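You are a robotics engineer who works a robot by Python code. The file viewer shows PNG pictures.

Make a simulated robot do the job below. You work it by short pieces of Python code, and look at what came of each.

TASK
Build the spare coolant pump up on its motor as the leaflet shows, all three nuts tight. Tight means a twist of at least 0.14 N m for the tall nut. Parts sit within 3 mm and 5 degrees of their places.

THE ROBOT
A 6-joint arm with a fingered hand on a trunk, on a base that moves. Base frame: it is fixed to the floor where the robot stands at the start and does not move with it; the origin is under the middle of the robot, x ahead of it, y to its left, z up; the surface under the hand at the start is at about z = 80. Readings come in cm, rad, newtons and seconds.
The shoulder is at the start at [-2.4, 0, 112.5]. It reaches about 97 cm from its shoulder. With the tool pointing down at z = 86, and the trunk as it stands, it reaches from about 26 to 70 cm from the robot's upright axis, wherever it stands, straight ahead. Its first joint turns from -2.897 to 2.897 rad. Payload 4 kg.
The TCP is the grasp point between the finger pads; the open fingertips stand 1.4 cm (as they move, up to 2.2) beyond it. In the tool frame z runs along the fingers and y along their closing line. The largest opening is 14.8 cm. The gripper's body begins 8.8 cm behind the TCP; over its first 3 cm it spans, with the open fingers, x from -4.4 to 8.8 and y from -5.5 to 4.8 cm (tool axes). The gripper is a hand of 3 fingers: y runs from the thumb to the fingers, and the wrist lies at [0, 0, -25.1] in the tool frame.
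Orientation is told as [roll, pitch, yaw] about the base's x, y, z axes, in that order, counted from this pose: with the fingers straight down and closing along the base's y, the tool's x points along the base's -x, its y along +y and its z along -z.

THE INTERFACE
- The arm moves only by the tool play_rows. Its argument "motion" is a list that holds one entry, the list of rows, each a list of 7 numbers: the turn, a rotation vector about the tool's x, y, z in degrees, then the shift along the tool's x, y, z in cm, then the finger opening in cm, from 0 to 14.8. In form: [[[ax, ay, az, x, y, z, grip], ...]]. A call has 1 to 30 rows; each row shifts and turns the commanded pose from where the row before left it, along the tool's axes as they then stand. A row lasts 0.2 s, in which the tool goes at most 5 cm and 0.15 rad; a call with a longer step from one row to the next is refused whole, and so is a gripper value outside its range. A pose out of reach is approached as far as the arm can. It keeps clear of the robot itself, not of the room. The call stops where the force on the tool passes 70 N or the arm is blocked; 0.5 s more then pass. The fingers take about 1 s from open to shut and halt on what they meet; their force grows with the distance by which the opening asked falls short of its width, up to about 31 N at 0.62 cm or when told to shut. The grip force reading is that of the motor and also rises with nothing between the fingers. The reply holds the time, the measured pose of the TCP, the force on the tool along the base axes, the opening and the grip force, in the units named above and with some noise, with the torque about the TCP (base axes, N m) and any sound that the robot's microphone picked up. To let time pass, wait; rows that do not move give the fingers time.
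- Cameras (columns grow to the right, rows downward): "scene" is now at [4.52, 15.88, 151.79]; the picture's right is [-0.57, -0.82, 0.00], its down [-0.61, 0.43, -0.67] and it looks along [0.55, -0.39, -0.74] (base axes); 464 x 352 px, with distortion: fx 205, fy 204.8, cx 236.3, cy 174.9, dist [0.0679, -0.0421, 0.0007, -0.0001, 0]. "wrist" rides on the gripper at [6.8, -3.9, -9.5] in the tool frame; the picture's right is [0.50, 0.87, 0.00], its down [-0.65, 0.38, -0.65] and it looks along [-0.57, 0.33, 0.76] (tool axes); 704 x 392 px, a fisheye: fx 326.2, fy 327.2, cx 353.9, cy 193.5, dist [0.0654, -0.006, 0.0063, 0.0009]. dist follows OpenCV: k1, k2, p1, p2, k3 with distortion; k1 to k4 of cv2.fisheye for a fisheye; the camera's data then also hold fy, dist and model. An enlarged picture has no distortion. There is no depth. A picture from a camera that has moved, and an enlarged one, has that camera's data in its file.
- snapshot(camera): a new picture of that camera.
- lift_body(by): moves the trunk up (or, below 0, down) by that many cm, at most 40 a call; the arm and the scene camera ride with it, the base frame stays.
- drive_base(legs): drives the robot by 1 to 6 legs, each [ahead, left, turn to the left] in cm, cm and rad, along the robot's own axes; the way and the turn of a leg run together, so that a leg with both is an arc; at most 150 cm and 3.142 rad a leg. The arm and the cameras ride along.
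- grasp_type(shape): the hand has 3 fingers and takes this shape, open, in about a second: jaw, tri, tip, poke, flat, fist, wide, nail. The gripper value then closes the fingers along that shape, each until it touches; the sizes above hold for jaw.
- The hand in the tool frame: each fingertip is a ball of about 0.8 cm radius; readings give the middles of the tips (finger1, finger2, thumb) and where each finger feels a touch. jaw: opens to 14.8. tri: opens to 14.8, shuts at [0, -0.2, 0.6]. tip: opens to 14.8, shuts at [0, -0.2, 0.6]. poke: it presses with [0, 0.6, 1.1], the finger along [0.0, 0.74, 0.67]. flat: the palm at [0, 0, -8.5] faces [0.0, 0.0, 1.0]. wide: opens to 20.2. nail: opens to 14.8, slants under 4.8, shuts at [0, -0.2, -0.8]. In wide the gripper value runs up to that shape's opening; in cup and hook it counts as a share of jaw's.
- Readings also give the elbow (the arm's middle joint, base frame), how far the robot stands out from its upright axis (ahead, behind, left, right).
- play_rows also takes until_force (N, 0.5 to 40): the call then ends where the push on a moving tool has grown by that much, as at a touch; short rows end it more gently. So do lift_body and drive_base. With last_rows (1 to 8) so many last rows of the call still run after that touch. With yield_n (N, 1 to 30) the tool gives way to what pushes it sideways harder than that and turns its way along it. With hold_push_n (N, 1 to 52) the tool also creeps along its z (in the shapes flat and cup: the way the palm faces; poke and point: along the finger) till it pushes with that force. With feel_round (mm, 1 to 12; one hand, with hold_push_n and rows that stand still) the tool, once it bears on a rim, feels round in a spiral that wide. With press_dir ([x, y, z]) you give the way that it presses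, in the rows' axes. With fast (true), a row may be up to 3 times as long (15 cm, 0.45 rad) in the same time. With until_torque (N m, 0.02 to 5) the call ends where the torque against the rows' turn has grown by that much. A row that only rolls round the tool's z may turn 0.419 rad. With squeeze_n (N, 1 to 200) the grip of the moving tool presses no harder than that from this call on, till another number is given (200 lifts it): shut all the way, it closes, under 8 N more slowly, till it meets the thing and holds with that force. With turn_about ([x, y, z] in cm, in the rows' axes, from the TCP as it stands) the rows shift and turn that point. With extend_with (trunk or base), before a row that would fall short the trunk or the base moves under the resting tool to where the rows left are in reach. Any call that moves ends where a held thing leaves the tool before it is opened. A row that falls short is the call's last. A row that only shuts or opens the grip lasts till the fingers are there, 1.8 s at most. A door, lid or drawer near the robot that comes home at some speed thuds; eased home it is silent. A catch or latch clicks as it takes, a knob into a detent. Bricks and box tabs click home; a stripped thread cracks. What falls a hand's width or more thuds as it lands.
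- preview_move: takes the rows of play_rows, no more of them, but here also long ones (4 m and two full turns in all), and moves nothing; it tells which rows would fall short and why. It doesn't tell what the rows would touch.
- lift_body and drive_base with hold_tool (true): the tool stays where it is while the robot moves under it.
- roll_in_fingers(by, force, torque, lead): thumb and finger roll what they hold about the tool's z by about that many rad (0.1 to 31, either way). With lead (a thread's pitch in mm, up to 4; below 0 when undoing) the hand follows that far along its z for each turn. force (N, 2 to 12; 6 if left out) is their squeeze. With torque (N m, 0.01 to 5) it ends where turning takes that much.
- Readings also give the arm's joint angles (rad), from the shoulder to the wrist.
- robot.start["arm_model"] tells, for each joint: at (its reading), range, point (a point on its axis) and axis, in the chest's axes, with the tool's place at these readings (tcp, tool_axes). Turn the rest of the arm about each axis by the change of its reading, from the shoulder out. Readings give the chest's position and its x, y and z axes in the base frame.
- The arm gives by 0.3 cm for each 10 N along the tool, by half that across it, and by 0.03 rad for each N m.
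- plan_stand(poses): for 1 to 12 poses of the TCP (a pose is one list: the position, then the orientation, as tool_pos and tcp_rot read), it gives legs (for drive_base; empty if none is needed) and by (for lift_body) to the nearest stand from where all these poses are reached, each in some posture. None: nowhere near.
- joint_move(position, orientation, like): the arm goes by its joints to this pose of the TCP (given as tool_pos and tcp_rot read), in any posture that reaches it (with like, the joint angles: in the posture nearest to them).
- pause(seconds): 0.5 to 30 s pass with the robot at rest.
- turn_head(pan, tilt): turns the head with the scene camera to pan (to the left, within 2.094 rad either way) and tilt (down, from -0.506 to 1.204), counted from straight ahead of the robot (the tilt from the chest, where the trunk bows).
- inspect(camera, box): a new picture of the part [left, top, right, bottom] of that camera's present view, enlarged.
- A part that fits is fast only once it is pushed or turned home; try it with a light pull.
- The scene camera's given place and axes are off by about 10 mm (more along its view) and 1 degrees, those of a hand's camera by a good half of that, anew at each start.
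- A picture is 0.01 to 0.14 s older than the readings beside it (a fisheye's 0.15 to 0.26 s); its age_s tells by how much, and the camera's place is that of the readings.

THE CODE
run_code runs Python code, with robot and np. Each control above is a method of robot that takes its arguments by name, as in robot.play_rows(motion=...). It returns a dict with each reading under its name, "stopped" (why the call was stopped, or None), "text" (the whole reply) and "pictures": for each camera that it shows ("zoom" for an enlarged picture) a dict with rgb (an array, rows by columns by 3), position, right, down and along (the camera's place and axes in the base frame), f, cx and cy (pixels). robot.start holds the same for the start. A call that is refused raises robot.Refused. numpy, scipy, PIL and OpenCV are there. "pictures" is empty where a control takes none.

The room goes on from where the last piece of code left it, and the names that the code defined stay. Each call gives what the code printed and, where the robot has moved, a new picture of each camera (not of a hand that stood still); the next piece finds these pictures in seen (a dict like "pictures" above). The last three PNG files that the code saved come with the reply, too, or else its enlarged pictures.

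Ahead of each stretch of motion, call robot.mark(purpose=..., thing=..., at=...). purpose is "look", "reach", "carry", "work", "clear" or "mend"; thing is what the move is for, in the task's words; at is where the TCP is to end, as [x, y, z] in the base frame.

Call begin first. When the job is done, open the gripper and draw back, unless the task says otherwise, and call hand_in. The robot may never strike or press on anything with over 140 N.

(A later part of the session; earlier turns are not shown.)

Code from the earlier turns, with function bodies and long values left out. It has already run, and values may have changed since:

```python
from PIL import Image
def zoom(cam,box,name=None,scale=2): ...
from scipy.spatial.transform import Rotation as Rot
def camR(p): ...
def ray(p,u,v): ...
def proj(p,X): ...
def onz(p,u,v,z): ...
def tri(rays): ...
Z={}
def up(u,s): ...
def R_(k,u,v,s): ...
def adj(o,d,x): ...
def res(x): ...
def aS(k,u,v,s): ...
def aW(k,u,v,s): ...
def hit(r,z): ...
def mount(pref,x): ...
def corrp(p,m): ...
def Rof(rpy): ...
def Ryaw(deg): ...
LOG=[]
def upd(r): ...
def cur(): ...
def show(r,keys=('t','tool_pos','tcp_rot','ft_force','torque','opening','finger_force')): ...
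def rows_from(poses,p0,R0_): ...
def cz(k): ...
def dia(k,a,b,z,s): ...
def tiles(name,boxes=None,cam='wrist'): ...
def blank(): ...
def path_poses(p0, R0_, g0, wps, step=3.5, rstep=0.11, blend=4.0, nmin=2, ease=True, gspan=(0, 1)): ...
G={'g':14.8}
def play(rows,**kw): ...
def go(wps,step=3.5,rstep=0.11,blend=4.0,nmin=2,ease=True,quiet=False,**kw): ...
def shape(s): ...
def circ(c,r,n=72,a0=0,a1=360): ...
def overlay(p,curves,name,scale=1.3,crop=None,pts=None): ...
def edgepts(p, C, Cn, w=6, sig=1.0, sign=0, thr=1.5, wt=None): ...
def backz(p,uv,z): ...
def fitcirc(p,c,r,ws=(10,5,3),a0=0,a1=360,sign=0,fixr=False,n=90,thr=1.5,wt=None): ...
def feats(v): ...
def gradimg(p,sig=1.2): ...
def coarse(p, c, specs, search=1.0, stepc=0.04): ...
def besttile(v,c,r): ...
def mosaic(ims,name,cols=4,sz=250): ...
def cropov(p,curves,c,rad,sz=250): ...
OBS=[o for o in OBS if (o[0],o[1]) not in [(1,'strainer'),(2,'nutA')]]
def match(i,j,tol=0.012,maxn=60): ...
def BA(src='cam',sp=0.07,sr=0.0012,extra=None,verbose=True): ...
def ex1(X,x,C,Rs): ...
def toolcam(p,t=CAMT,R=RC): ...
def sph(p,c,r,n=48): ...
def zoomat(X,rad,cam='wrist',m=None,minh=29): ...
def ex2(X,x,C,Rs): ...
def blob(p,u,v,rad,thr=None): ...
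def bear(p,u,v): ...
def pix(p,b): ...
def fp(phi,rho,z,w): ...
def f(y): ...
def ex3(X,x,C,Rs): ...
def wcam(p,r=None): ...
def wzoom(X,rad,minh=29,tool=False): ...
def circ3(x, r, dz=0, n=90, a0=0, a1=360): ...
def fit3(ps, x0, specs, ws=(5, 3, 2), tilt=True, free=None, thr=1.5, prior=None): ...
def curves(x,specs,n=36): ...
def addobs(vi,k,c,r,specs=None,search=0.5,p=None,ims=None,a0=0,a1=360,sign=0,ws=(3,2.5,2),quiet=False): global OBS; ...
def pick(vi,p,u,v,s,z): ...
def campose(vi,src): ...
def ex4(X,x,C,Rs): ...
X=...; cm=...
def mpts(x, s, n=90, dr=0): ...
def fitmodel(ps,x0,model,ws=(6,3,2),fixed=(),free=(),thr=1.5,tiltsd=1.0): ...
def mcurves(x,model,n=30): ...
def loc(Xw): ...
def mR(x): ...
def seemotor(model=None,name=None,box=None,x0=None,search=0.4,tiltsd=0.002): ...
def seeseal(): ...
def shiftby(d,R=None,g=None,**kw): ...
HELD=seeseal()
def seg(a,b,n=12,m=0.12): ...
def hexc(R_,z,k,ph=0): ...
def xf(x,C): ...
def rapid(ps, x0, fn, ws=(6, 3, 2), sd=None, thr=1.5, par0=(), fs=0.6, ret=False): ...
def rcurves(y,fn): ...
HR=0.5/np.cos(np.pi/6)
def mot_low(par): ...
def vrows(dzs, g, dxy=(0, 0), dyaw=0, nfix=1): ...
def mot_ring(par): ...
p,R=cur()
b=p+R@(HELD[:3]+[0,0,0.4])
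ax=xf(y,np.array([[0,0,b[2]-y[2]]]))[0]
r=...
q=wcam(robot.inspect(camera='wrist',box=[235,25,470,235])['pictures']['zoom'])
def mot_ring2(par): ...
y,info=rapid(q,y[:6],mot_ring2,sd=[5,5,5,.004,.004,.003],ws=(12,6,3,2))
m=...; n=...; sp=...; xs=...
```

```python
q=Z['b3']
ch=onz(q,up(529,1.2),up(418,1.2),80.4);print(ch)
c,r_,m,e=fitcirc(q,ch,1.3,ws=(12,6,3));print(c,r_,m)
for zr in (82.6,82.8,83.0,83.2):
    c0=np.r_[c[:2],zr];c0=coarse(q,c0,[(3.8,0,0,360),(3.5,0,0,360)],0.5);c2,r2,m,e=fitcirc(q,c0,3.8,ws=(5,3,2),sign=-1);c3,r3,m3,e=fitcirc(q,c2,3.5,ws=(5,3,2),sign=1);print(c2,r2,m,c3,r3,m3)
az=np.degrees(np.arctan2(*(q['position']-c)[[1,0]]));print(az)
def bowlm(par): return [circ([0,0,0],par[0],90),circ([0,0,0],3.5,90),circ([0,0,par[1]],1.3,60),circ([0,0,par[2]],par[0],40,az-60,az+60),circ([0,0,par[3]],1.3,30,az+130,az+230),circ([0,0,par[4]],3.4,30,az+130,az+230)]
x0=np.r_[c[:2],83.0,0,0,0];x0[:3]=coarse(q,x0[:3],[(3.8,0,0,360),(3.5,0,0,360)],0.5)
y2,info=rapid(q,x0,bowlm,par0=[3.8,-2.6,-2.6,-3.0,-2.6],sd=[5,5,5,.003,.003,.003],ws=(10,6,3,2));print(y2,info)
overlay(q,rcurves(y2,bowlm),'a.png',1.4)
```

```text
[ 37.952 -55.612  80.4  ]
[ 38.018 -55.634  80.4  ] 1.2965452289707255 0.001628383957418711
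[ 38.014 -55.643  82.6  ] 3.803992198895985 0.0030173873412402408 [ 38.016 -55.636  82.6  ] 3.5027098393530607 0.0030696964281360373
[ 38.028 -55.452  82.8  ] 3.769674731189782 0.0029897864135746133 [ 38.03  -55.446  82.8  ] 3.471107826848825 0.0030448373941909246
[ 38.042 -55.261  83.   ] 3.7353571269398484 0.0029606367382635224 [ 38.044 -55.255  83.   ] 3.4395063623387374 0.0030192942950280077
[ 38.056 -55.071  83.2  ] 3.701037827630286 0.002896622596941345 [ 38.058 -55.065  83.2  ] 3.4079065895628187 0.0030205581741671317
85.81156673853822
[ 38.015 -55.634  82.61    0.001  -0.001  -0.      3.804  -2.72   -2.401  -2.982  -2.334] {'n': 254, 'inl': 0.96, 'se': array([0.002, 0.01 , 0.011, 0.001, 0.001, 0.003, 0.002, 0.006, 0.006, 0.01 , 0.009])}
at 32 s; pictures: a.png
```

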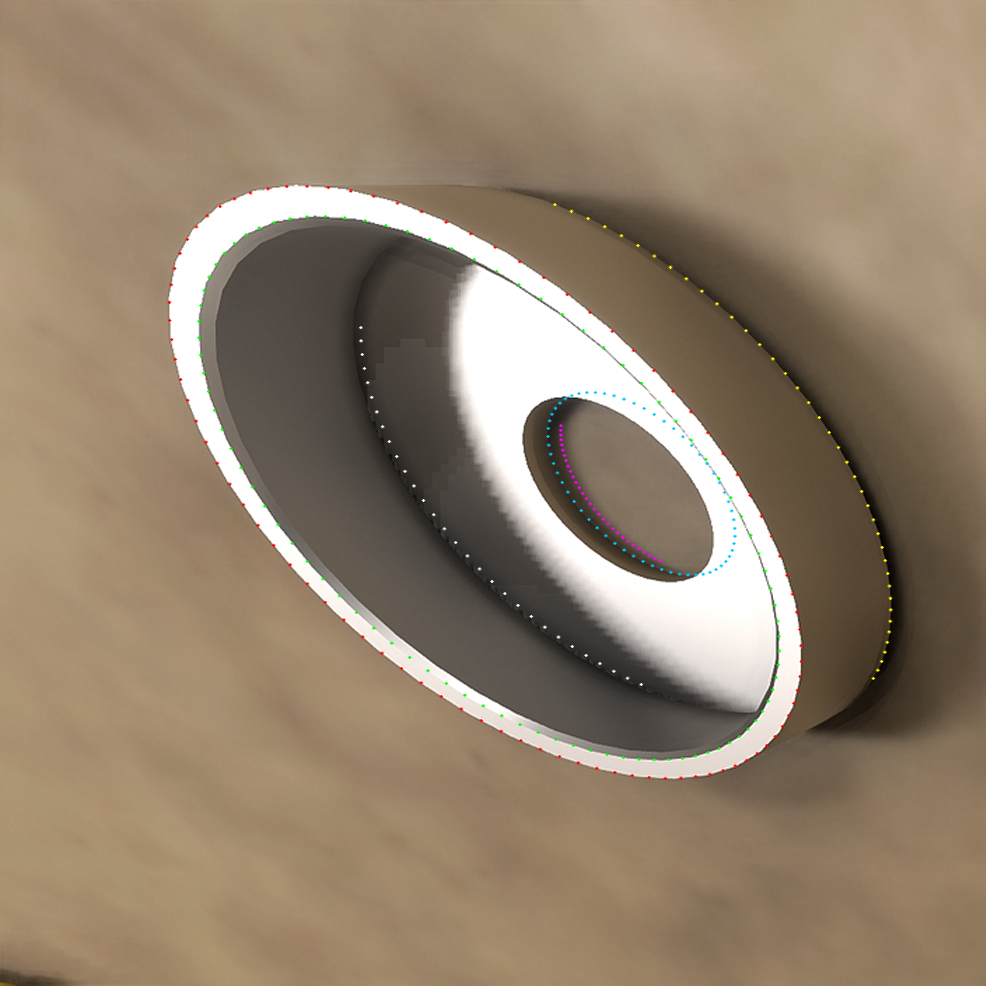

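```python
MX=np.array([46.04,-36.34,104.17,0,0,np.radians(75.29)])
YAW=-44.7
p,R=cur()
robot.mark(purpose='clear',thing='seal ring',at=[*p[:2],108])
r=go([([*p[:2],108.5],Ryaw(YAW),3.4)],step=3)
robot.mark(purpose='reach',thing='first bowl',at=[38.0,-55.6,90])
r=go([([40,-52,109],None,6),([38,-55.6,101],None,12),([38.0,-55.6,90],None,14.8)],blend=4)
r=shape('tip');print(r['text'])
```

```text
t=34.3; tool_pos=[46.04, -36.16, 108.66]; tcp_rot=[0.002, 0.003, -0.778]; ft_force=[-0.2, 0.3, 0.4]; torque=[-0.03, -0.02, 0.01]; opening=3.36; finger_force=0.0 | stopped: None
t=37.4; tool_pos=[37.8, -55.87, 89.78]; tcp_rot=[0.002, 0.005, -0.778]; ft_force=[0.6, 0.1, 0.4]; torque=[0.02, -0.01, -0.01]; opening=14.67; finger_force=0.0 | stopped: None
t: 38.3
tool_pos: [37.85, -55.88, 89.82]
tcp_rot: [0.002, 0.003, -0.778]
ft_force: [0.3, 0.6, 0.2]
torque: [0.03, 0.01, 0.02]
opening: 14.72
finger_force: 0.1
shape: tip
fingertips: [[7.11, 4.12, 0.58], [-7.07, 4.08, 0.62], [0.05, -8.18, 0.68]]
joint angles: [0.85, 0.545, 0.0, 1.874, 0.169, 0.648, -2.021]
elbow: [29.21, -34.09, 140.51]
trunk travel left (down, up): [-27.5, 4.2]
robot x, y, heading: [17.35, -13.31, -0.249]
stands out: [39.1, 27.8, 35.7, 44.5]
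chest position: [12.13, -12.02, 112.88]
chest axes: [[0.9613, -0.2416, -0.1322], [0.2437, 0.9698, 0.0], [0.1282, -0.0322, 0.9912]]
head pan, tilt: [-0.497, 0.901]
at 38 s; pictures: scene, wrist
```

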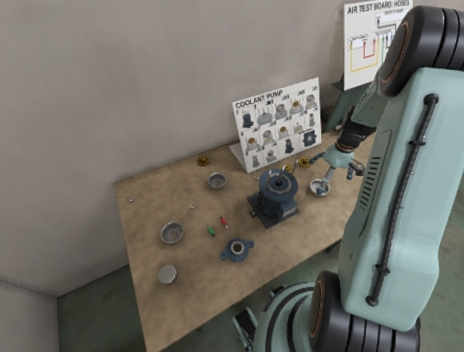

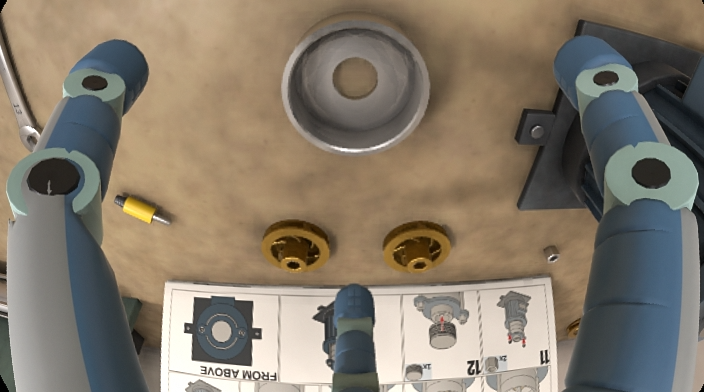

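```python
def azim(q,c): return np.degrees(np.arctan2(*(q['position']-np.array(c))[[1,0]]))
def seebowl(c0,name=None,search=0.6,q=None):
    q=q or wzoom(np.array(c0)-[0,0,.6],4.6);az=azim(q,c0)
    fn=lambda par:[circ([0,0,0],3.8,70,az+70,az+290),circ([0,0,0],3.5,90),circ([0,0,-2.2],1.3,60)]
    c=coarse(q,c0,[(3.8,0,0,360),(3.5,0,0,360),(1.3,-2.2,0,360)],search)
    y,info=rapid(q,np.r_[c,0,0,0],fn,sd=[5,5,5,.004,.004,.001],ws=(8,5,3,2));print('bowl',y[:3],np.degrees(y[3:5]),info['n'],info['inl'])
    if name: overlay(q,rcurves(y,fn),name,1.1)
    return y
yb=seebowl([38.02,-55.63,82.6],'a.png')
Z['i2']=wzoom([50.7,-64.25,81.3],3.4);Z['i3']=wzoom([53.6,-54.6,81.3],3.4);Z['tn']=wzoom([59,-41,80.6],1.5)
mosaic([Z['i2']['rgb'],Z['i3']['rgb']],'b.png',2,704);Image.fromarray(Z['tn']['rgb']).save('c.png')
```

```text
bowl [ 38.001 -55.688  82.689] [-0.03   0.037] 216 1.0
at 38 s; pictures: a.png, b.png, c.png
```

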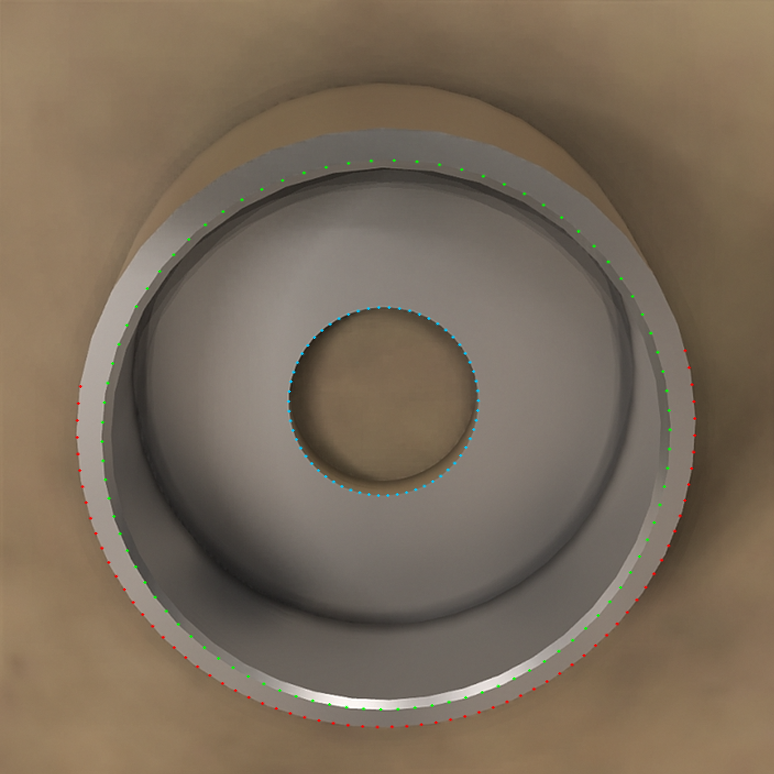

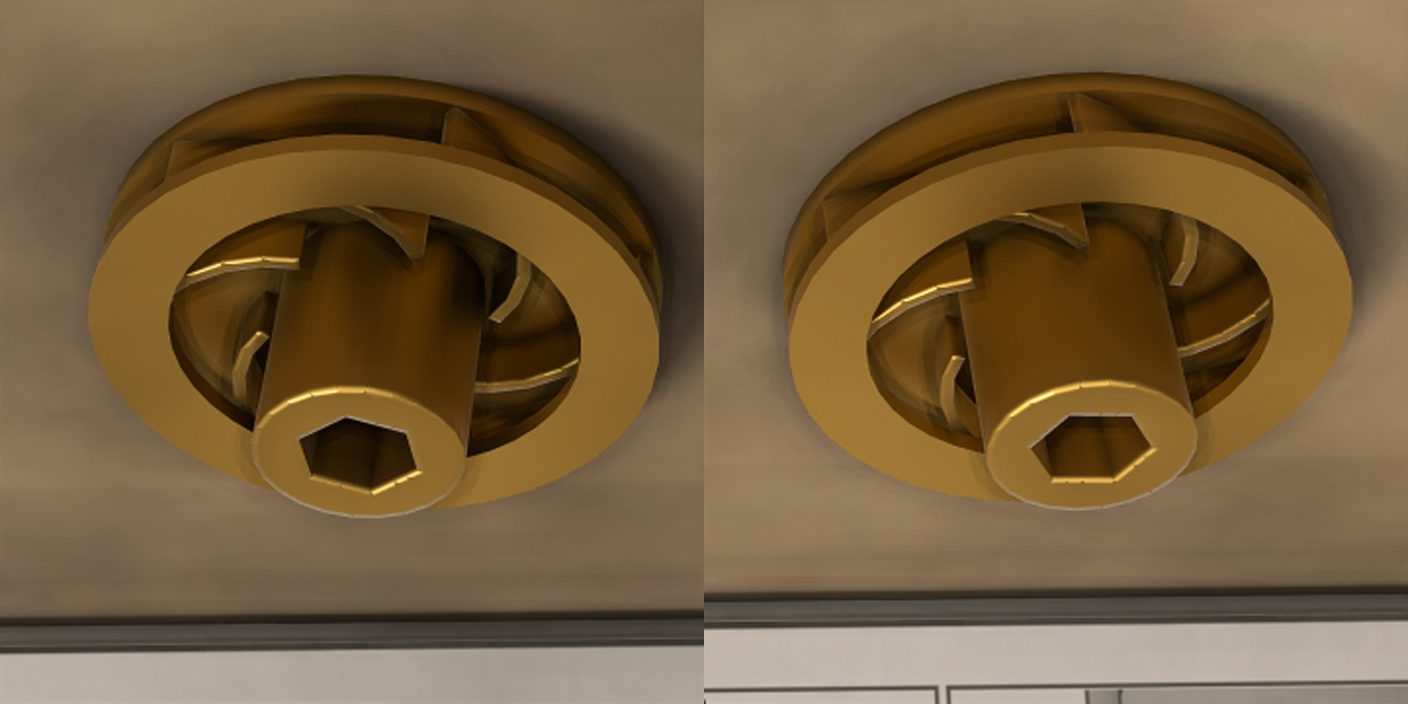

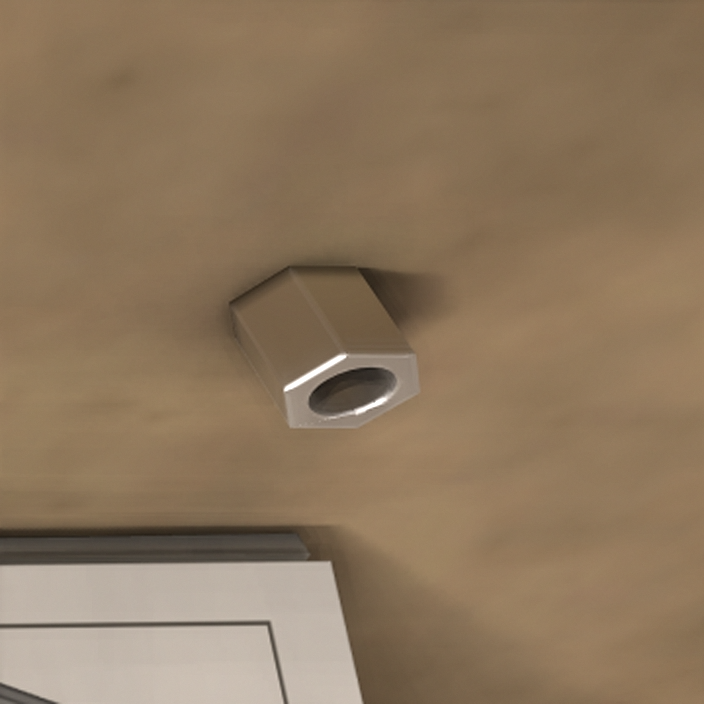

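```python
def hexsegs(af,z,ks=range(6),n=10,m=0.15): R_=af/2/np.cos(np.pi/6);return [seg(hexc(R_,z,k),hexc(R_,z,k+1),n,m) for k in ks]
def hexangle(q,c,af,dz=0):
    gx,gy=gradimg(q,1.2);best=[]
    for a in np.arange(0,60,1.0):
        x=np.r_[c,0,0,np.radians(a)];sc=0
        for C in hexsegs(af,dz):
            uv=proj(q,xf(x,C));t=uv[-1]-uv[0];n=np.array([t[1],-t[0]])/np.linalg.norm(t);i=np.round(uv).astype(int).clip(0,703)
            sc+=np.sqrt(np.minimum(np.linalg.norm(gx[i[:,1],i[:,0]]*n[0]+gy[i[:,1],i[:,0]]*n[1],axis=1),20)).sum()
        best.append(sc)
    return float(np.argmax(best))
ims=[];IMP={}
for k,c0,hub in [('i2',[50.7,-64.25,80.9],(360,452)),('i3',[53.6,-54.6,80.9],(1091-704,445))]:
    q=Z[k];az=azim(q,c0)
    c=coarse(q,c0,[(2.9,0,az-130,az+130),(2.1,0,az-110,az+110)],1.2)
    h=[onz(q,*hub,z) for z in np.arange(82,82.6,.02)];h=min(h,key=lambda a:np.linalg.norm(a[:2]-c[:2]));a=hexangle(q,h,1.06)
    fn=lambda par:[circ([0,0,par[0]],2.9,70,az-a-130,az-a+130),circ([0,0,par[0]],par[1],50,az-a-110,az-a+110),circ([0,0,0],par[2],50),circ([0,0,par[4]],2.9,30,az-a-50,az-a+50)]+hexsegs(par[3],0)
    y,info=rapid(q,np.r_[h,0,0,np.radians(a)],fn,par0=[c[2]-h[2],2.1,1.04,1.06,-2.4],sd=[5,5,5,.002,.002,.3],ws=(8,5,3,2));print(k,y,np.degrees(y[5]),info['inl']);IMP[k]=y
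    ims.append(cropov(q,rcurves(y,fn),y[:3]-[0,0,1.2],3.3,600))
mosaic(ims,'a.png',2,600)
q=Z['tn']
for z in (81.1,81.2,81.3):
    H=np.array([onz(q,u,v,z) for u,v in [(285,391),(346,354),(415,353),(419,392),(356,428),(289,428)]]);c=H.mean(0);print(c,np.linalg.norm(H-c,axis=1)*np.sqrt(3),np.degrees(np.arctan2(*(H-c)[:,[1,0]].T))%60)
    print([min(np.arange(79,81,.01),key=lambda zz:np.linalg.norm(onz(q,u,v,zz)[:2]-H[i,:2])).round(2) for i,(u,v) in enumerate([(230,302),(290,266),(356,266)])])
```

```text
i2 [ 50.802 -64.289  82.402  -0.     -0.      0.862  -1.401   2.099   1.05    1.054  -2.404] 49.405402090789465 0.98
i3 [ 53.741 -54.362  82.393  -0.      0.      0.24   -1.398   2.099   1.05    1.047  -2.399] 13.77107670817767 0.94
[ 59.246 -40.997  81.1  ] [1.275 1.313 1.336 1.303 1.321 1.33 ] [13.576 13.628 15.593 13.261 13.136 14.343]
[np.float64(79.89), np.float64(79.91), np.float64(79.92)]
[ 59.083 -41.074  81.2  ] [1.267 1.306 1.328 1.296 1.313 1.322] [13.576 13.628 15.593 13.261 13.136 14.343]
[np.float64(80.0), np.float64(80.02), np.float64(80.03)]
[ 58.919 -41.152  81.3  ] [1.26  1.298 1.32  1.288 1.305 1.314] [13.576 13.628 15.593 13.261 13.136 14.343]
[np.float64(80.11), np.float64(80.13), np.float64(80.13)]
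at 38 s; pictures: a.png
```

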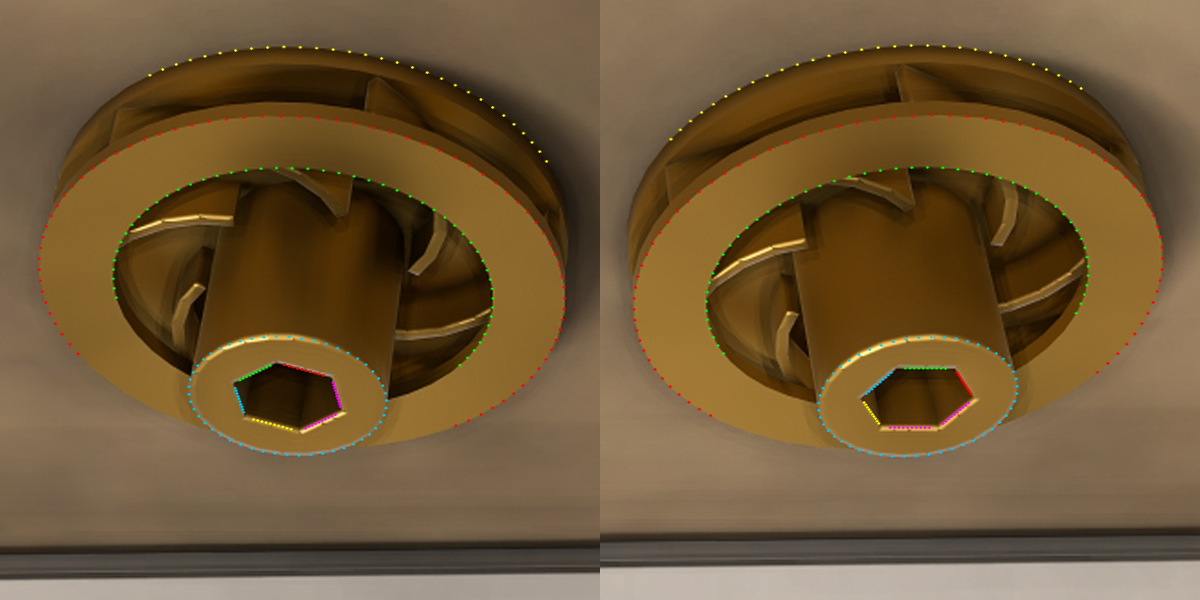

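```python
robot.mark(purpose='reach',thing='first bowl',at=[*yb[:2],83.1])
r=go([([*yb[:2],83.1],Ryaw(YAW),9.4)],step=2.2);print(r['fingertips'])
```

```text
t=39.9; tool_pos=[38.21, -55.35, 83.33]; tcp_rot=[0.001, -0.003, -0.778]; ft_force=[0.2, -0.3, -0.4]; torque=[0.0, -0.02, 0.01]; opening=9.9; finger_force=2.5 | stopped: None
[[4.87, 2.77, 0.62], [-4.82, 2.72, 0.63], [-0.02, -5.78, 0.67]]
at 40 s; pictures: scene, wrist
```

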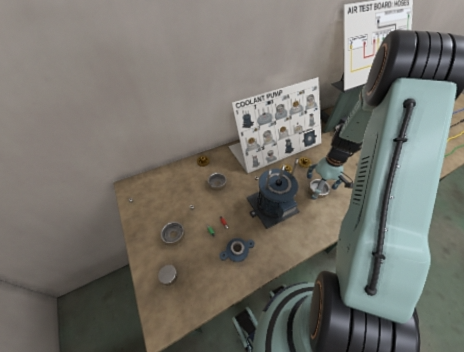

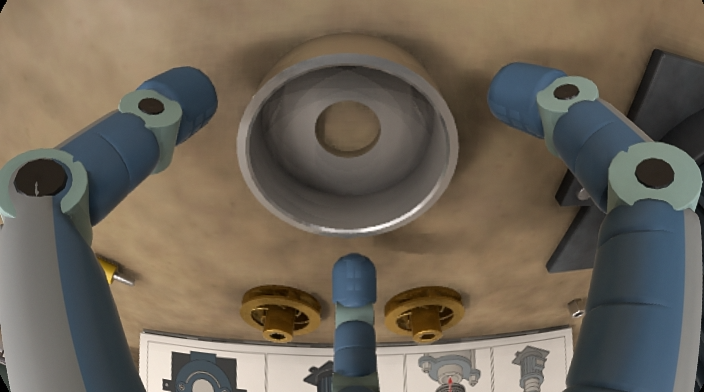

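```python
def integ(p,R,rows):
    for w in rows: p=p+R@np.array(w[3:6]);R=R@Rot.from_rotvec(np.radians(w[:3])).as_matrix()
    return p,R
CMD=None
for rows,kw,r in LOG:
    m=(np.array(r['tool_pos'],float),Rof(r['tcp_rot']))
    if CMD is None: CMD=integ(np.array([55.52,-32.88,123.66]),Rof([0,-0.002,-0.246]),rows)
    elif r['stopped'] or 'hold_push_n' in kw: CMD=m
    else: CMD=integ(*CMD,rows)
    print(m[0]-CMD[0],np.degrees(Rot.from_matrix(m[1]@CMD[1].T).as_rotvec()),r['stopped'] is not None)
yb=seebowl(yb[:3])
print(yb[:3]-cur()[0])
```

```text
[-0.1   0.09 -0.22] [ 0.077  0.244 -0.06 ] False
[ 0.1   -0.03  -0.103] [ 0.16   0.105 -0.081] False
[-0.189  0.063 -0.103] [ 0.271  0.077 -0.102] False
[0. 0. 0.] [0. 0. 0.] True
[0. 0. 0.] [0. 0. 0.] False
[-0.21  -0.064 -0.15 ] [0. 0. 0.] False
[-0.07   0.116 -0.04 ] [-0.122  0.039 -0.319] False
[-0.06  -0.032 -0.001] [-0.246  0.24  -0.137] False
[0. 0. 0.] [0. 0. 0.] True
[ 0.01  0.08 -0.05] [ 0.08   0.082 -0.   ] False
[ 0.02  0.08 -0.02] [0. 0. 0.] False
[-0.05  0.14  0.14] [0.202 0.042 0.124] False
[-0.222 -0.082 -0.143] [0.283 0.123 0.124] False
[0.032 0.27  0.128] [ 0.122 -0.12   0.248] False
bowl [ 37.909 -55.455  82.702] [-0.1    0.095] 220 1.0
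[-0.301 -0.105 -0.628]
at 40 s; pictures: 228_zoom.png
```

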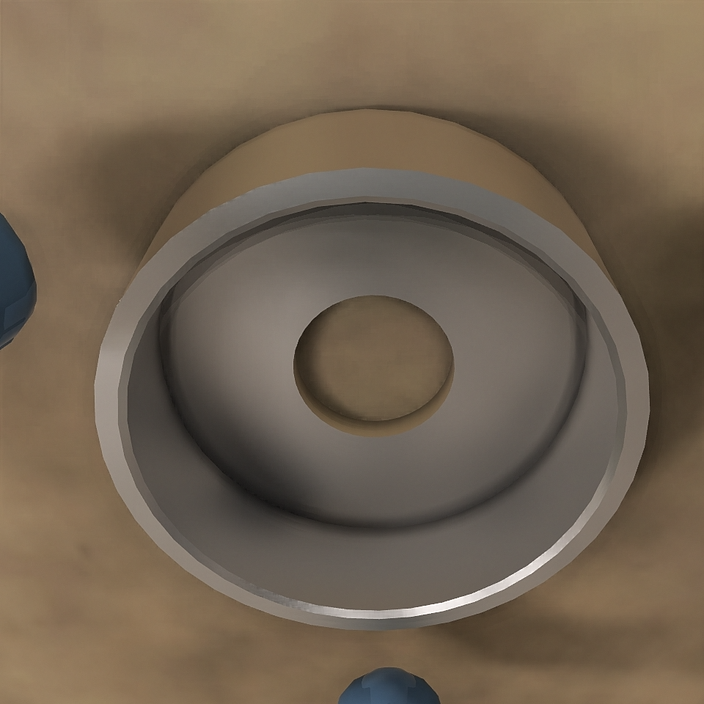

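```python
CM={'p':CMD[0],'R':CMD[1]}
def play(rows,**kw):
    r=upd(robot.play_rows(motion=[rows],**kw));G['g']=rows[-1][6];LOG.append((rows,kw,{k:x for k,x in r.items() if k!='pictures'}))
    if r['stopped'] or 'hold_push_n' in kw or 'yield_n' in kw: CM['p'],CM['R']=cur()
    else: CM['p'],CM['R']=integ(CM['p'],CM['R'],rows)
    return r
def goabs(wps,step=3.5,rstep=0.11,blend=4.0,nmin=2,ease=True,quiet=False,tail=None,**kw):
    p,R=CM['p'],CM['R']
    rows=rows_from(path_poses(p,R,G['g'],wps,step,rstep,blend,nmin,ease),p,R)+(tail or [])
    for i in range(0,len(rows),30):
        r=play(rows[i:i+30],**kw)
        if r['stopped']: break
    if not quiet: show(r)
    return r
d=yb[:3]-cur()[0];d[2]-=0.45
robot.mark(purpose='reach',thing='first bowl',at=list(cur()[0]+d))
r=shiftby(d,g=9.0,step=0.6,ease=False)
r=play([[0,0,0,0,0,0,0]],squeeze_n=10);print(r['text'])
robot.mark(purpose='carry',thing='first bowl',at=[38,-55.6,86])
p=CM['p'];r=goabs([(p+[0,0,4],None,0)],step=1.5);print(r['touch'],r['fingertips'])
def heldbowl(c0=(0,0,-0.45),name=None):
    q=wzoom(np.array(c0)+[0,0,.6],4.8,tool=True)
    fn=lambda par:[circ([0,0,0],3.8,25,-75,15),circ([0,0,0],3.8,25,55,130),circ([0,0,0],3.8,25,170,245),circ([0,0,0],3.5,90),circ([0,0,2.2],1.3,60),circ([0,0,2.4],3.8,25,-65,5)]
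    c=coarse(q,c0,[(3.8,0,0,360),(3.5,0,0,360),(1.3,2.2,0,360)],0.4)
    y,info=rapid(q,np.r_[c,0,0,0],fn,sd=[5,5,5,.1,.1,.001],ws=(14,8,5,3,2));print('held bowl',y[:3],np.degrees(y[3:5]),info['n'],info['inl'])
    if name: overlay(q,rcurves(y,fn),name,1.2)
    return y
HB=heldbowl(name='a.png')
```

```text
t=40.6; tool_pos=[37.99, -55.53, 82.19]; tcp_rot=[0.003, -0.001, -0.778]; ft_force=[-0.3, -0.8, 0.6]; torque=[-0.01, -0.01, 0.05]; opening=9.12; finger_force=0.1 | stopped: None
t: 42.0
tool_pos: [37.97, -55.54, 82.19]
tcp_rot: [0.001, -0.003, -0.778]
ft_force: [0.7, 0.0, -0.6]
mean force: [-0.25, -0.21, -0.04]
torque: [0.02, 0.0, 0.0]
opening: 7.0
finger_force: 10.1
shape: tip
fingertips: [[3.67, 2.11, 0.66], [-3.75, 2.16, 0.65], [0.03, -4.34, 0.65]]
touch: [[3.31, 1.9, 0.62], [-3.24, 1.85, 0.59], [-0.06, -3.82, 0.62]]
joint angles: [0.831, 0.7, 0.0, 1.874, 0.222, 0.487, -2.061]
elbow: [30.98, -37.47, 136.17]
joints allow a turn about the tool's z of: [5.061, -0.873]
trunk travel left (down, up): [-27.5, 4.2]
robot x, y, heading: [17.35, -13.32, -0.249]
stands out: [37.7, 27.8, 35.6, 43.2]
chest position: [12.12, -12.04, 112.88]
chest axes: [[0.9613, -0.2416, -0.1322], [0.2437, 0.9698, 0.0001], [0.1282, -0.0323, 0.9912]]
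head pan, tilt: [-0.497, 0.901]
t=43.5; tool_pos=[37.99, -55.7, 86.15]; tcp_rot=[0.001, -0.003, -0.778]; ft_force=[-0.7, -0.6, -2.1]; torque=[0.01, 0.0, -0.02]; opening=7.01; finger_force=10.1 | stopped: None
[[3.3, 1.89, 0.66], [-3.33, 1.83, 0.56], [-0.05, -3.87, 0.58]] [[3.67, 2.11, 0.66], [-3.75, 2.16, 0.65], [0.03, -4.34, 0.65]]
held bowl [ 0.013  0.01  -0.491] [0.238 0.181] 247 1.0
at 43 s; pictures: scene, wrist, a.png
```

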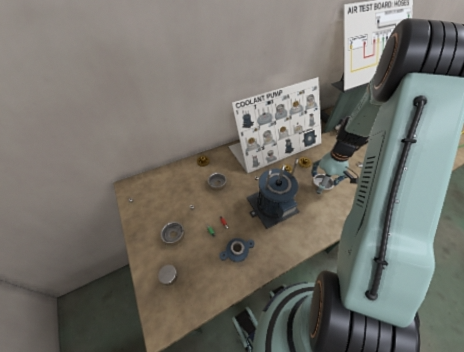

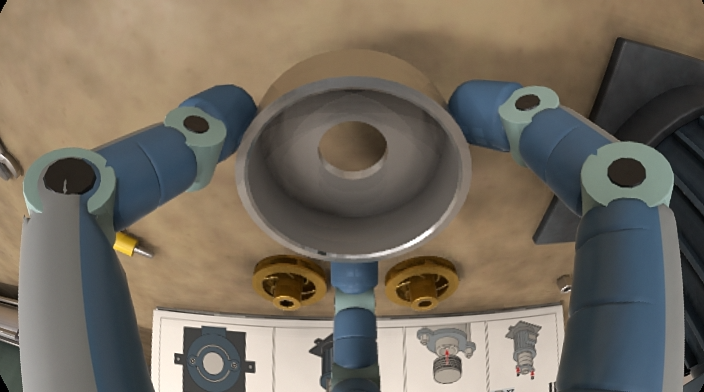

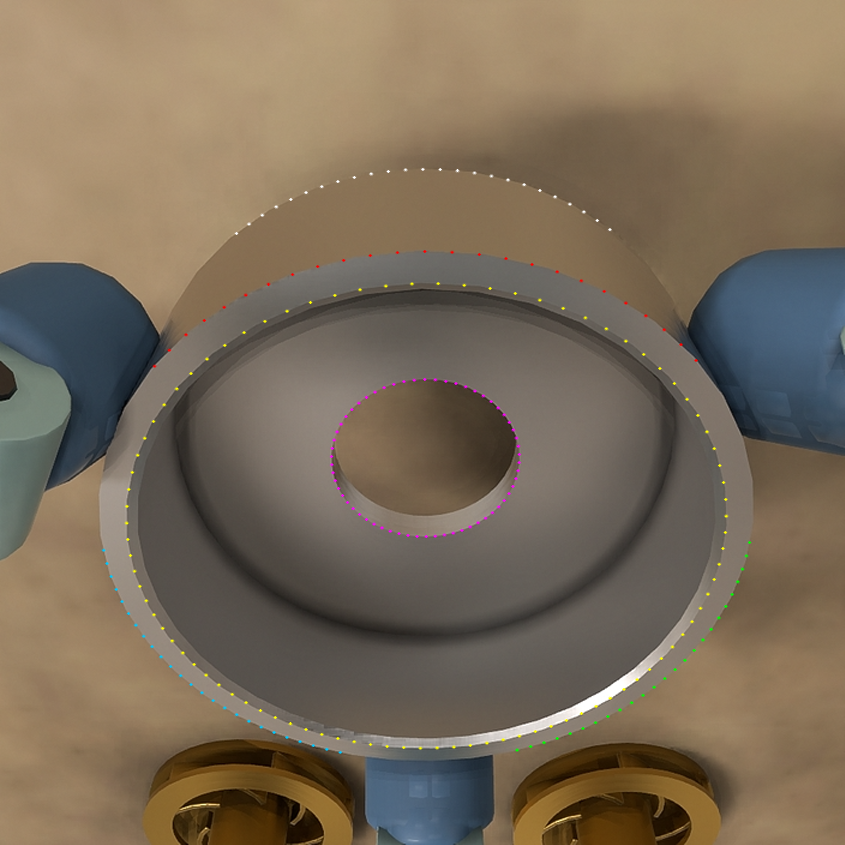

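```python
robot.mark(purpose='carry',thing='first bowl',at=[*MX[:2],108])
r=goabs([([38,-55.6,109.5],Ryaw(YAW),0),([*MX[:2],109.5],None,0),([*MX[:2],108],None,0)],blend=5)
HB=heldbowl(HB[:3])
q=wcam(robot.inspect(camera='wrist',box=[225,0,480,200])['pictures']['zoom'])
overlay(q,rcurves(MX,mot_low)+[xf(MX,circ([0,0,-9.6],6.6)),xf(MX,circ([0,0,0],.3,20)),xf(MX,circ([5,0,.54],.3,20)),xf(MX,circ([-5,0,.54],.3,20))],'a.png',1.3)
```

```text
t=47.2; tool_pos=[46.12, -36.32, 108.07]; tcp_rot=[0.002, 0.002, -0.779]; ft_force=[0.0, 0.3, -2.4]; torque=[-0.03, -0.03, -0.01]; opening=7.03; finger_force=10.0 | stopped: None
held bowl [-0.004 -0.049 -0.475] [-0.07   0.107] 244 0.98
at 47 s; pictures: scene, wrist, a.png
```

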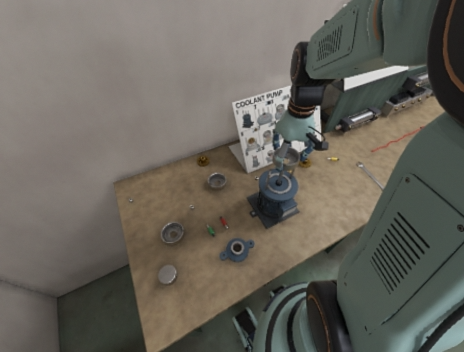

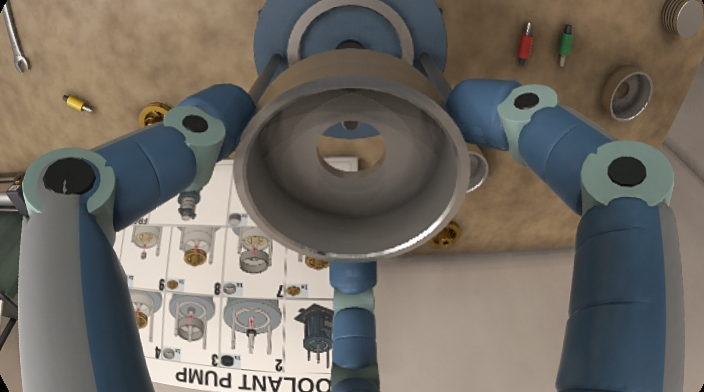

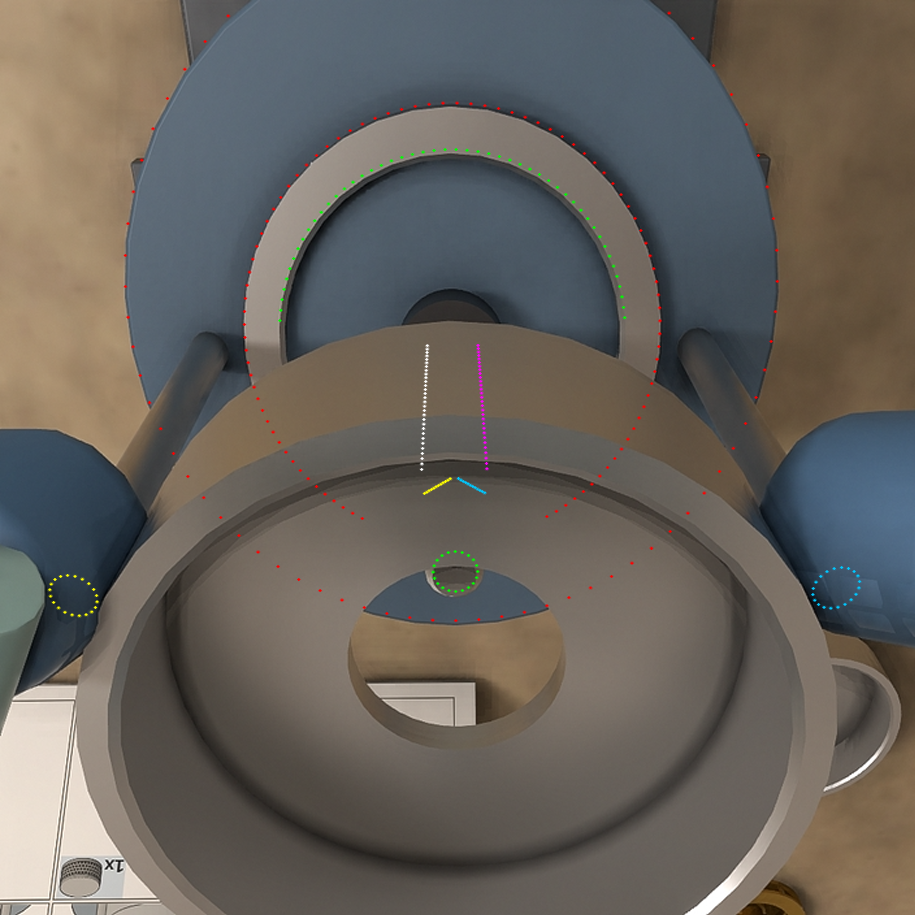

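```python
fn=lambda par:[circ([0,0,-9.17],4.195,70,-3,183),circ([0,0,-9.17],3.495,50,10,170),circ([0,0,par[0]],par[1],70,-10,190),circ([0,0,par[0]],par[1],15,258,282),circ([0,0,0],.3,12,210,330)]
y,info=rapid(q,MX,fn,par0=[-9.6,6.6],sd=[5,5,5,.003,.003,.001],ws=(7,4,3,2));print(y,info)
FL=y[6:].copy()
def heldpt(H,dz): p,R=cur();return p+R@xf(H,np.array([[0,0,dz]]))[0]
def axisoff(y,b): return (xf(y,np.array([[0,0,b[2]-y[2]]]))[0]-b)[:2]
b=heldpt(HB,2.4);off=axisoff(y,b);dz=(y[2]-9.17+1.3)-b[2];print(off,dz)
robot.mark(purpose='carry',thing='first bowl',at=[*MX[:2],96.95])
n=int(np.ceil(-dz/0.5));r=play(vrows([dz/n]*n,0,off,nfix=3),until_force=4);show(r)
HB=heldbowl(HB[:3])
q=wcam(robot.inspect(camera='wrist',box=[190,0,515,180])['pictures']['zoom'])
overlay(q,[xf(MX,circ([0,0,-9.17],4.195)),xf(MX,circ([0,0,FL[0]],FL[1]))],'a.png',1.3)
```

```text
[ 46.079 -36.37  104.258   0.002  -0.001   1.314  -9.548   6.586] {'n': 190, 'inl': 0.98, 'se': array([0.011, 0.009, 0.017, 0.001, 0.001, 0.001, 0.027, 0.005])}
[-0.011 -0.027] -9.756670501082127
t=51.6; tool_pos=[46.04, -36.34, 98.27]; tcp_rot=[0.004, 0.004, -0.779]; ft_force=[-0.3, -0.1, -3.0]; torque=[-0.03, 0.0, -0.03]; opening=7.03; finger_force=10.2 | stopped: None
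held bowl [-0.026 -0.047 -0.462] [0.067 0.21 ] 230 1.0
at 52 s; pictures: scene, wrist, a.png
```

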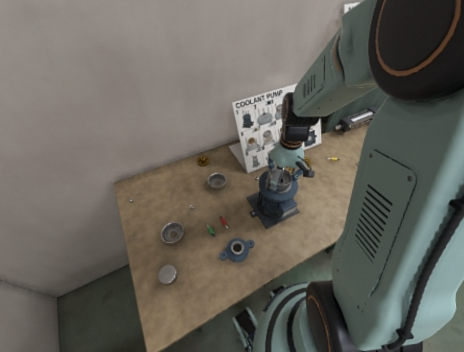

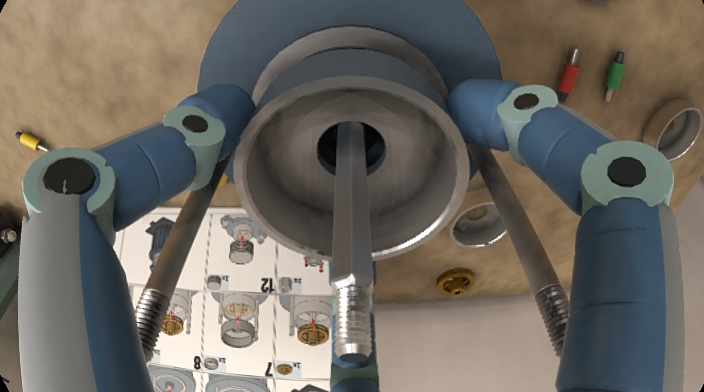

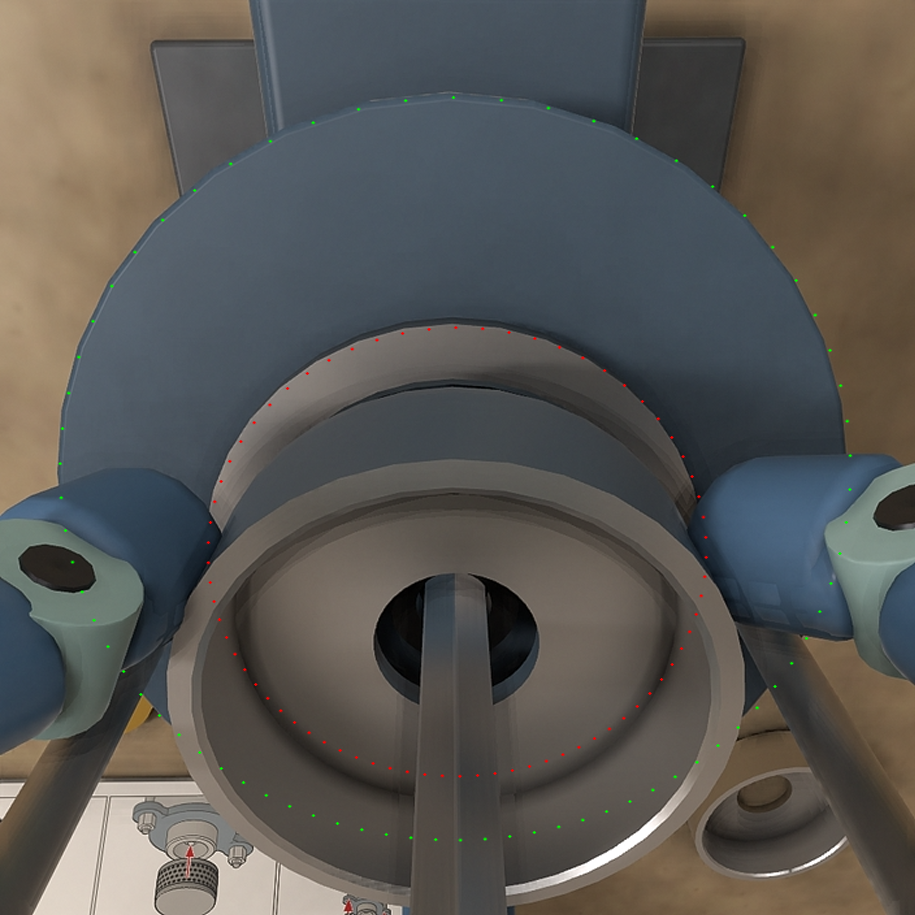

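```python
def shoulder(): return [seg(hexc(HR,-1.8,0,30),hexc(HR,-1.8,1,30)),seg(hexc(HR,-1.8,1,30),hexc(HR,-1.8,2,30)),seg(hexc(HR,-1.8,0,30),hexc(HR,-4.5,0,30),16),seg(hexc(HR,-1.8,2,30),hexc(HR,-4.5,2,30),16)]
q2=wzoom(MX[:3]-[0,0,1.8],1.6)
fn=lambda par:[circ([0,0,-9.17],4.195,70,12,168),circ([0,0,FL[0]],FL[1],70,10,170)]
y,info=rapid(q,MX,fn,sd=[5,5,5,.003,.003,.001],ws=(8,4,3,2));print(y,info)
overlay(q2,rcurves(y,lambda par:shoulder()+[circ([0,0,0],.3,20)]),'a.png',1.0)
fn2=lambda par:fn(par)+shoulder()
y,info=rapid([q,q2],y,fn2,sd=[5,5,5,.003,.003,.001],ws=(8,4,3,2));print(y,info)
overlay(q2,rcurves(y,lambda par:shoulder()+[circ([0,0,0],.3,20)]),'b.png',1.0)
b=heldpt(HB,2.4);off=axisoff(y,b);dz=(y[2]-9.17)-b[2];print(off,dz)
```

```text
[ 46.008 -36.398 104.098   0.001   0.001   1.314] {'n': 122, 'inl': 0.89, 'se': array([0.023, 0.014, 0.012, 0.001, 0.002, 0.001])}
[ 45.989 -36.4   104.112   0.002  -0.001   1.314] {'n': 182, 'inl': 0.9, 'se': array([0.01 , 0.003, 0.006, 0.   , 0.001, 0.001])}
[-0.019 -0.011] -1.3895190570540166
at 52 s; pictures: a.png, b.png
```

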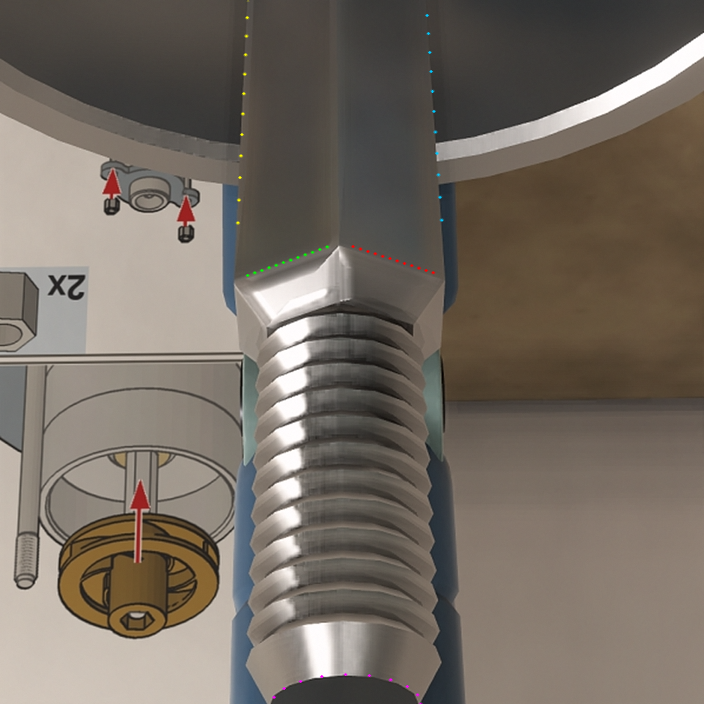

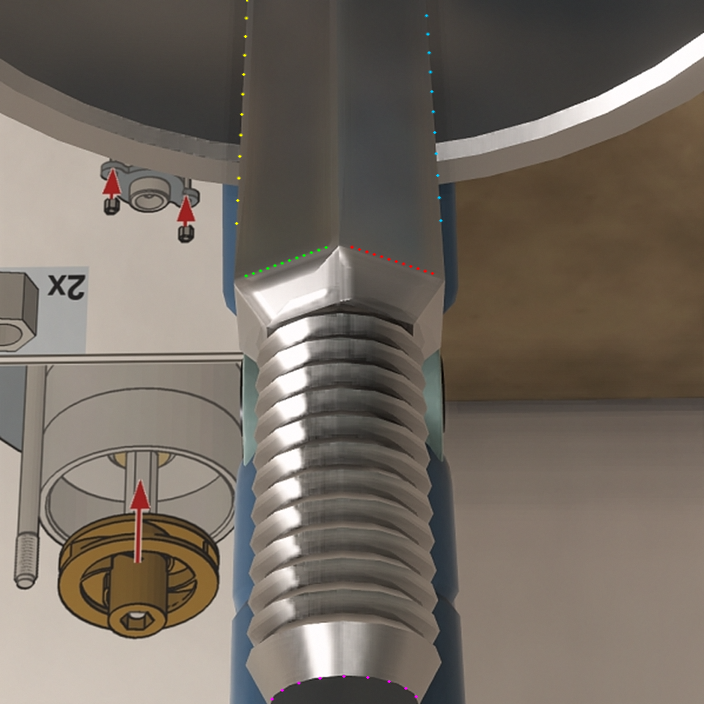

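```python
r=play(vrows([-0.25]*3+[-0.12]*9,0,off,nfix=2),until_force=5);show(r)
HB=heldbowl(HB[:3])
q=wcam(robot.inspect(camera='wrist',box=[170,0,535,180])['pictures']['zoom']);q2=wzoom(MX[:3]-[0,0,1.8],1.6)
y,info=rapid([q,q2],y,fn2,sd=[5,5,5,.003,.003,.001],ws=(16,8,4,3,2));print(y,info)
b=heldpt(HB,2.4);print(axisoff(y,b),(y[2]-9.17)-b[2])
overlay(q,rcurves(y,fn),'a.png',1.2)
```

```text
t=54.1; tool_pos=[45.94, -36.32, 97.04]; tcp_rot=[0.004, 0.002, -0.779]; ft_force=[-0.2, 0.1, -1.7]; torque=[-0.03, -0.06, -0.04]; opening=7.02; finger_force=9.4 | stopped: stopped in row 10: the force on the tool changed by as much as was asked; the commanded pose now lies on the row's line, as far along as the tool got
held bowl [-0.011 -0.048 -0.479] [ 0.091 -0.079] 220 0.99
[ 45.916 -36.337 104.288   0.002  -0.001   1.314] {'n': 159, 'inl': 0.92, 'se': array([0.01 , 0.003, 0.005, 0.   , 0.001, 0.001])}
[0.013 0.036] -0.0011793291545103557
at 54 s; pictures: scene, wrist, a.png
```

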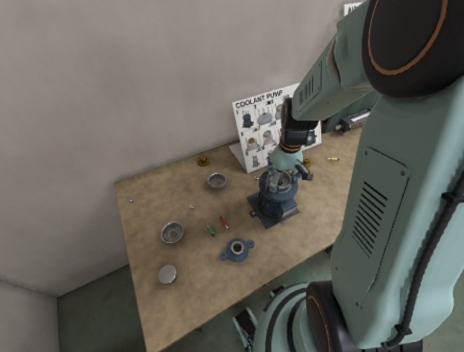

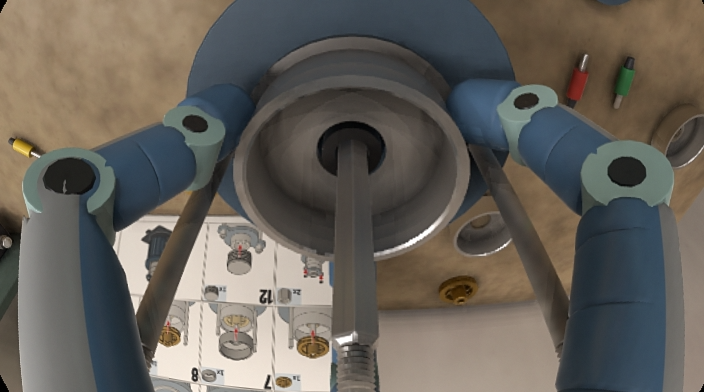

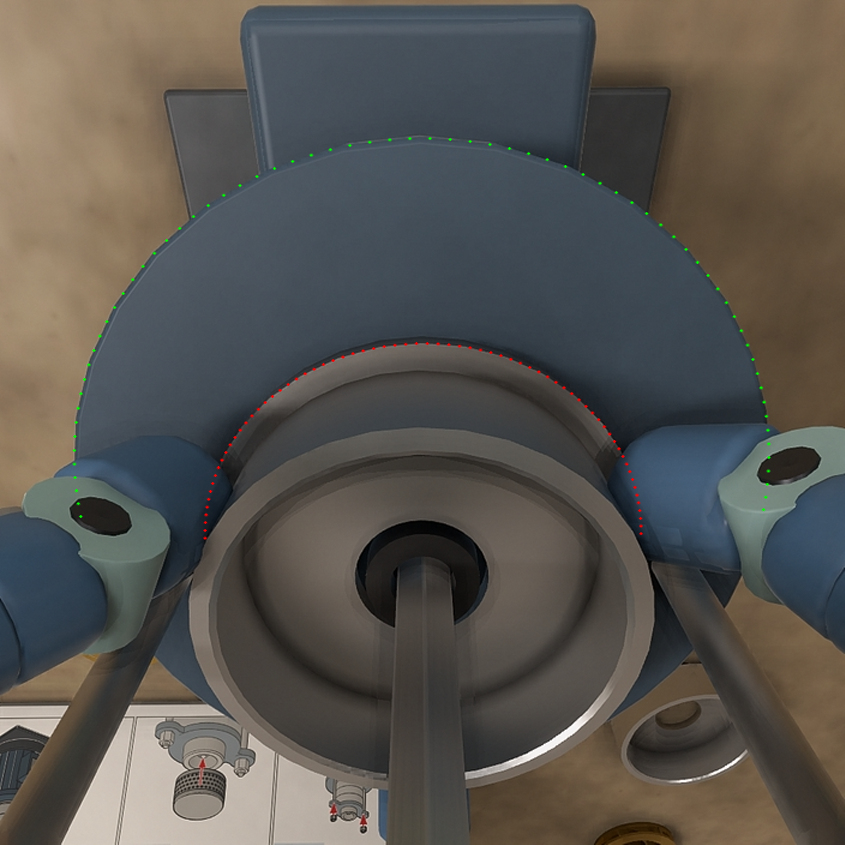

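```python
robot.mark(purpose='clear',thing='first bowl',at=[*MX[:2],109])
r=play([[0,0,0,0,0,0,9.0]]);show(r)
q=Z['i2'];a=onz(q,350,622,80);print('foot',a,(a-IMP['i2'][:3])@[0.967,-0.254,0])
q=Z['i3'];a=onz(q,350,595,80);print('foot',a,(a-IMP['i3'][:3])@[0.967,-0.254,0])
q=Z['tn'];a=onz(q,300,528,80);print('foot',a,(a-[59.08,-41.07,81])@[0.967,-0.254,0])
F_=np.array([tri([(cm[0][o[0]],cm[1][o[0]]@o[2]) for o in OBS if o[1]==k])[0] for k in X if k[0]=='f'])
F_=F_[(F_[:,2]>84)&(F_[:,1]<-42)&(F_[:,0]>55)];u_=F_@[0.967,-0.254,0];pf=np.polyfit(F_[:,2]-80,u_,1);print(pf,IMP['i2'][:3]@[0.967,-0.254,0])
p=CM['p'];r=goabs([([*p[:2],108.5],Ryaw(YAW),9.0)],step=3)
```

```text
t=55.1; tool_pos=[45.95, -36.32, 97.04]; tcp_rot=[0.004, 0.002, -0.779]; ft_force=[1.2, 0.4, 0.3]; torque=[-0.01, -0.01, 0.05]; opening=9.07; finger_force=0.1 | stopped: None
foot [ 56.885 -67.183  80.   ] 6.617032514668156
foot [ 60.01  -55.198  80.   ] 6.273787984448707
foot [ 63.889 -40.25   80.   ] 4.442099464338622
[ 0.585 71.432] 65.45506397409083
t=56.7; tool_pos=[45.83, -36.49, 108.77]; tcp_rot=[0.004, 0.0, -0.779]; ft_force=[0.8, 0.1, -0.6]; torque=[-0.03, -0.01, -0.01]; opening=9.06; finger_force=0.1 | stopped: None
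at 57 s; pictures: scene, wrist
```

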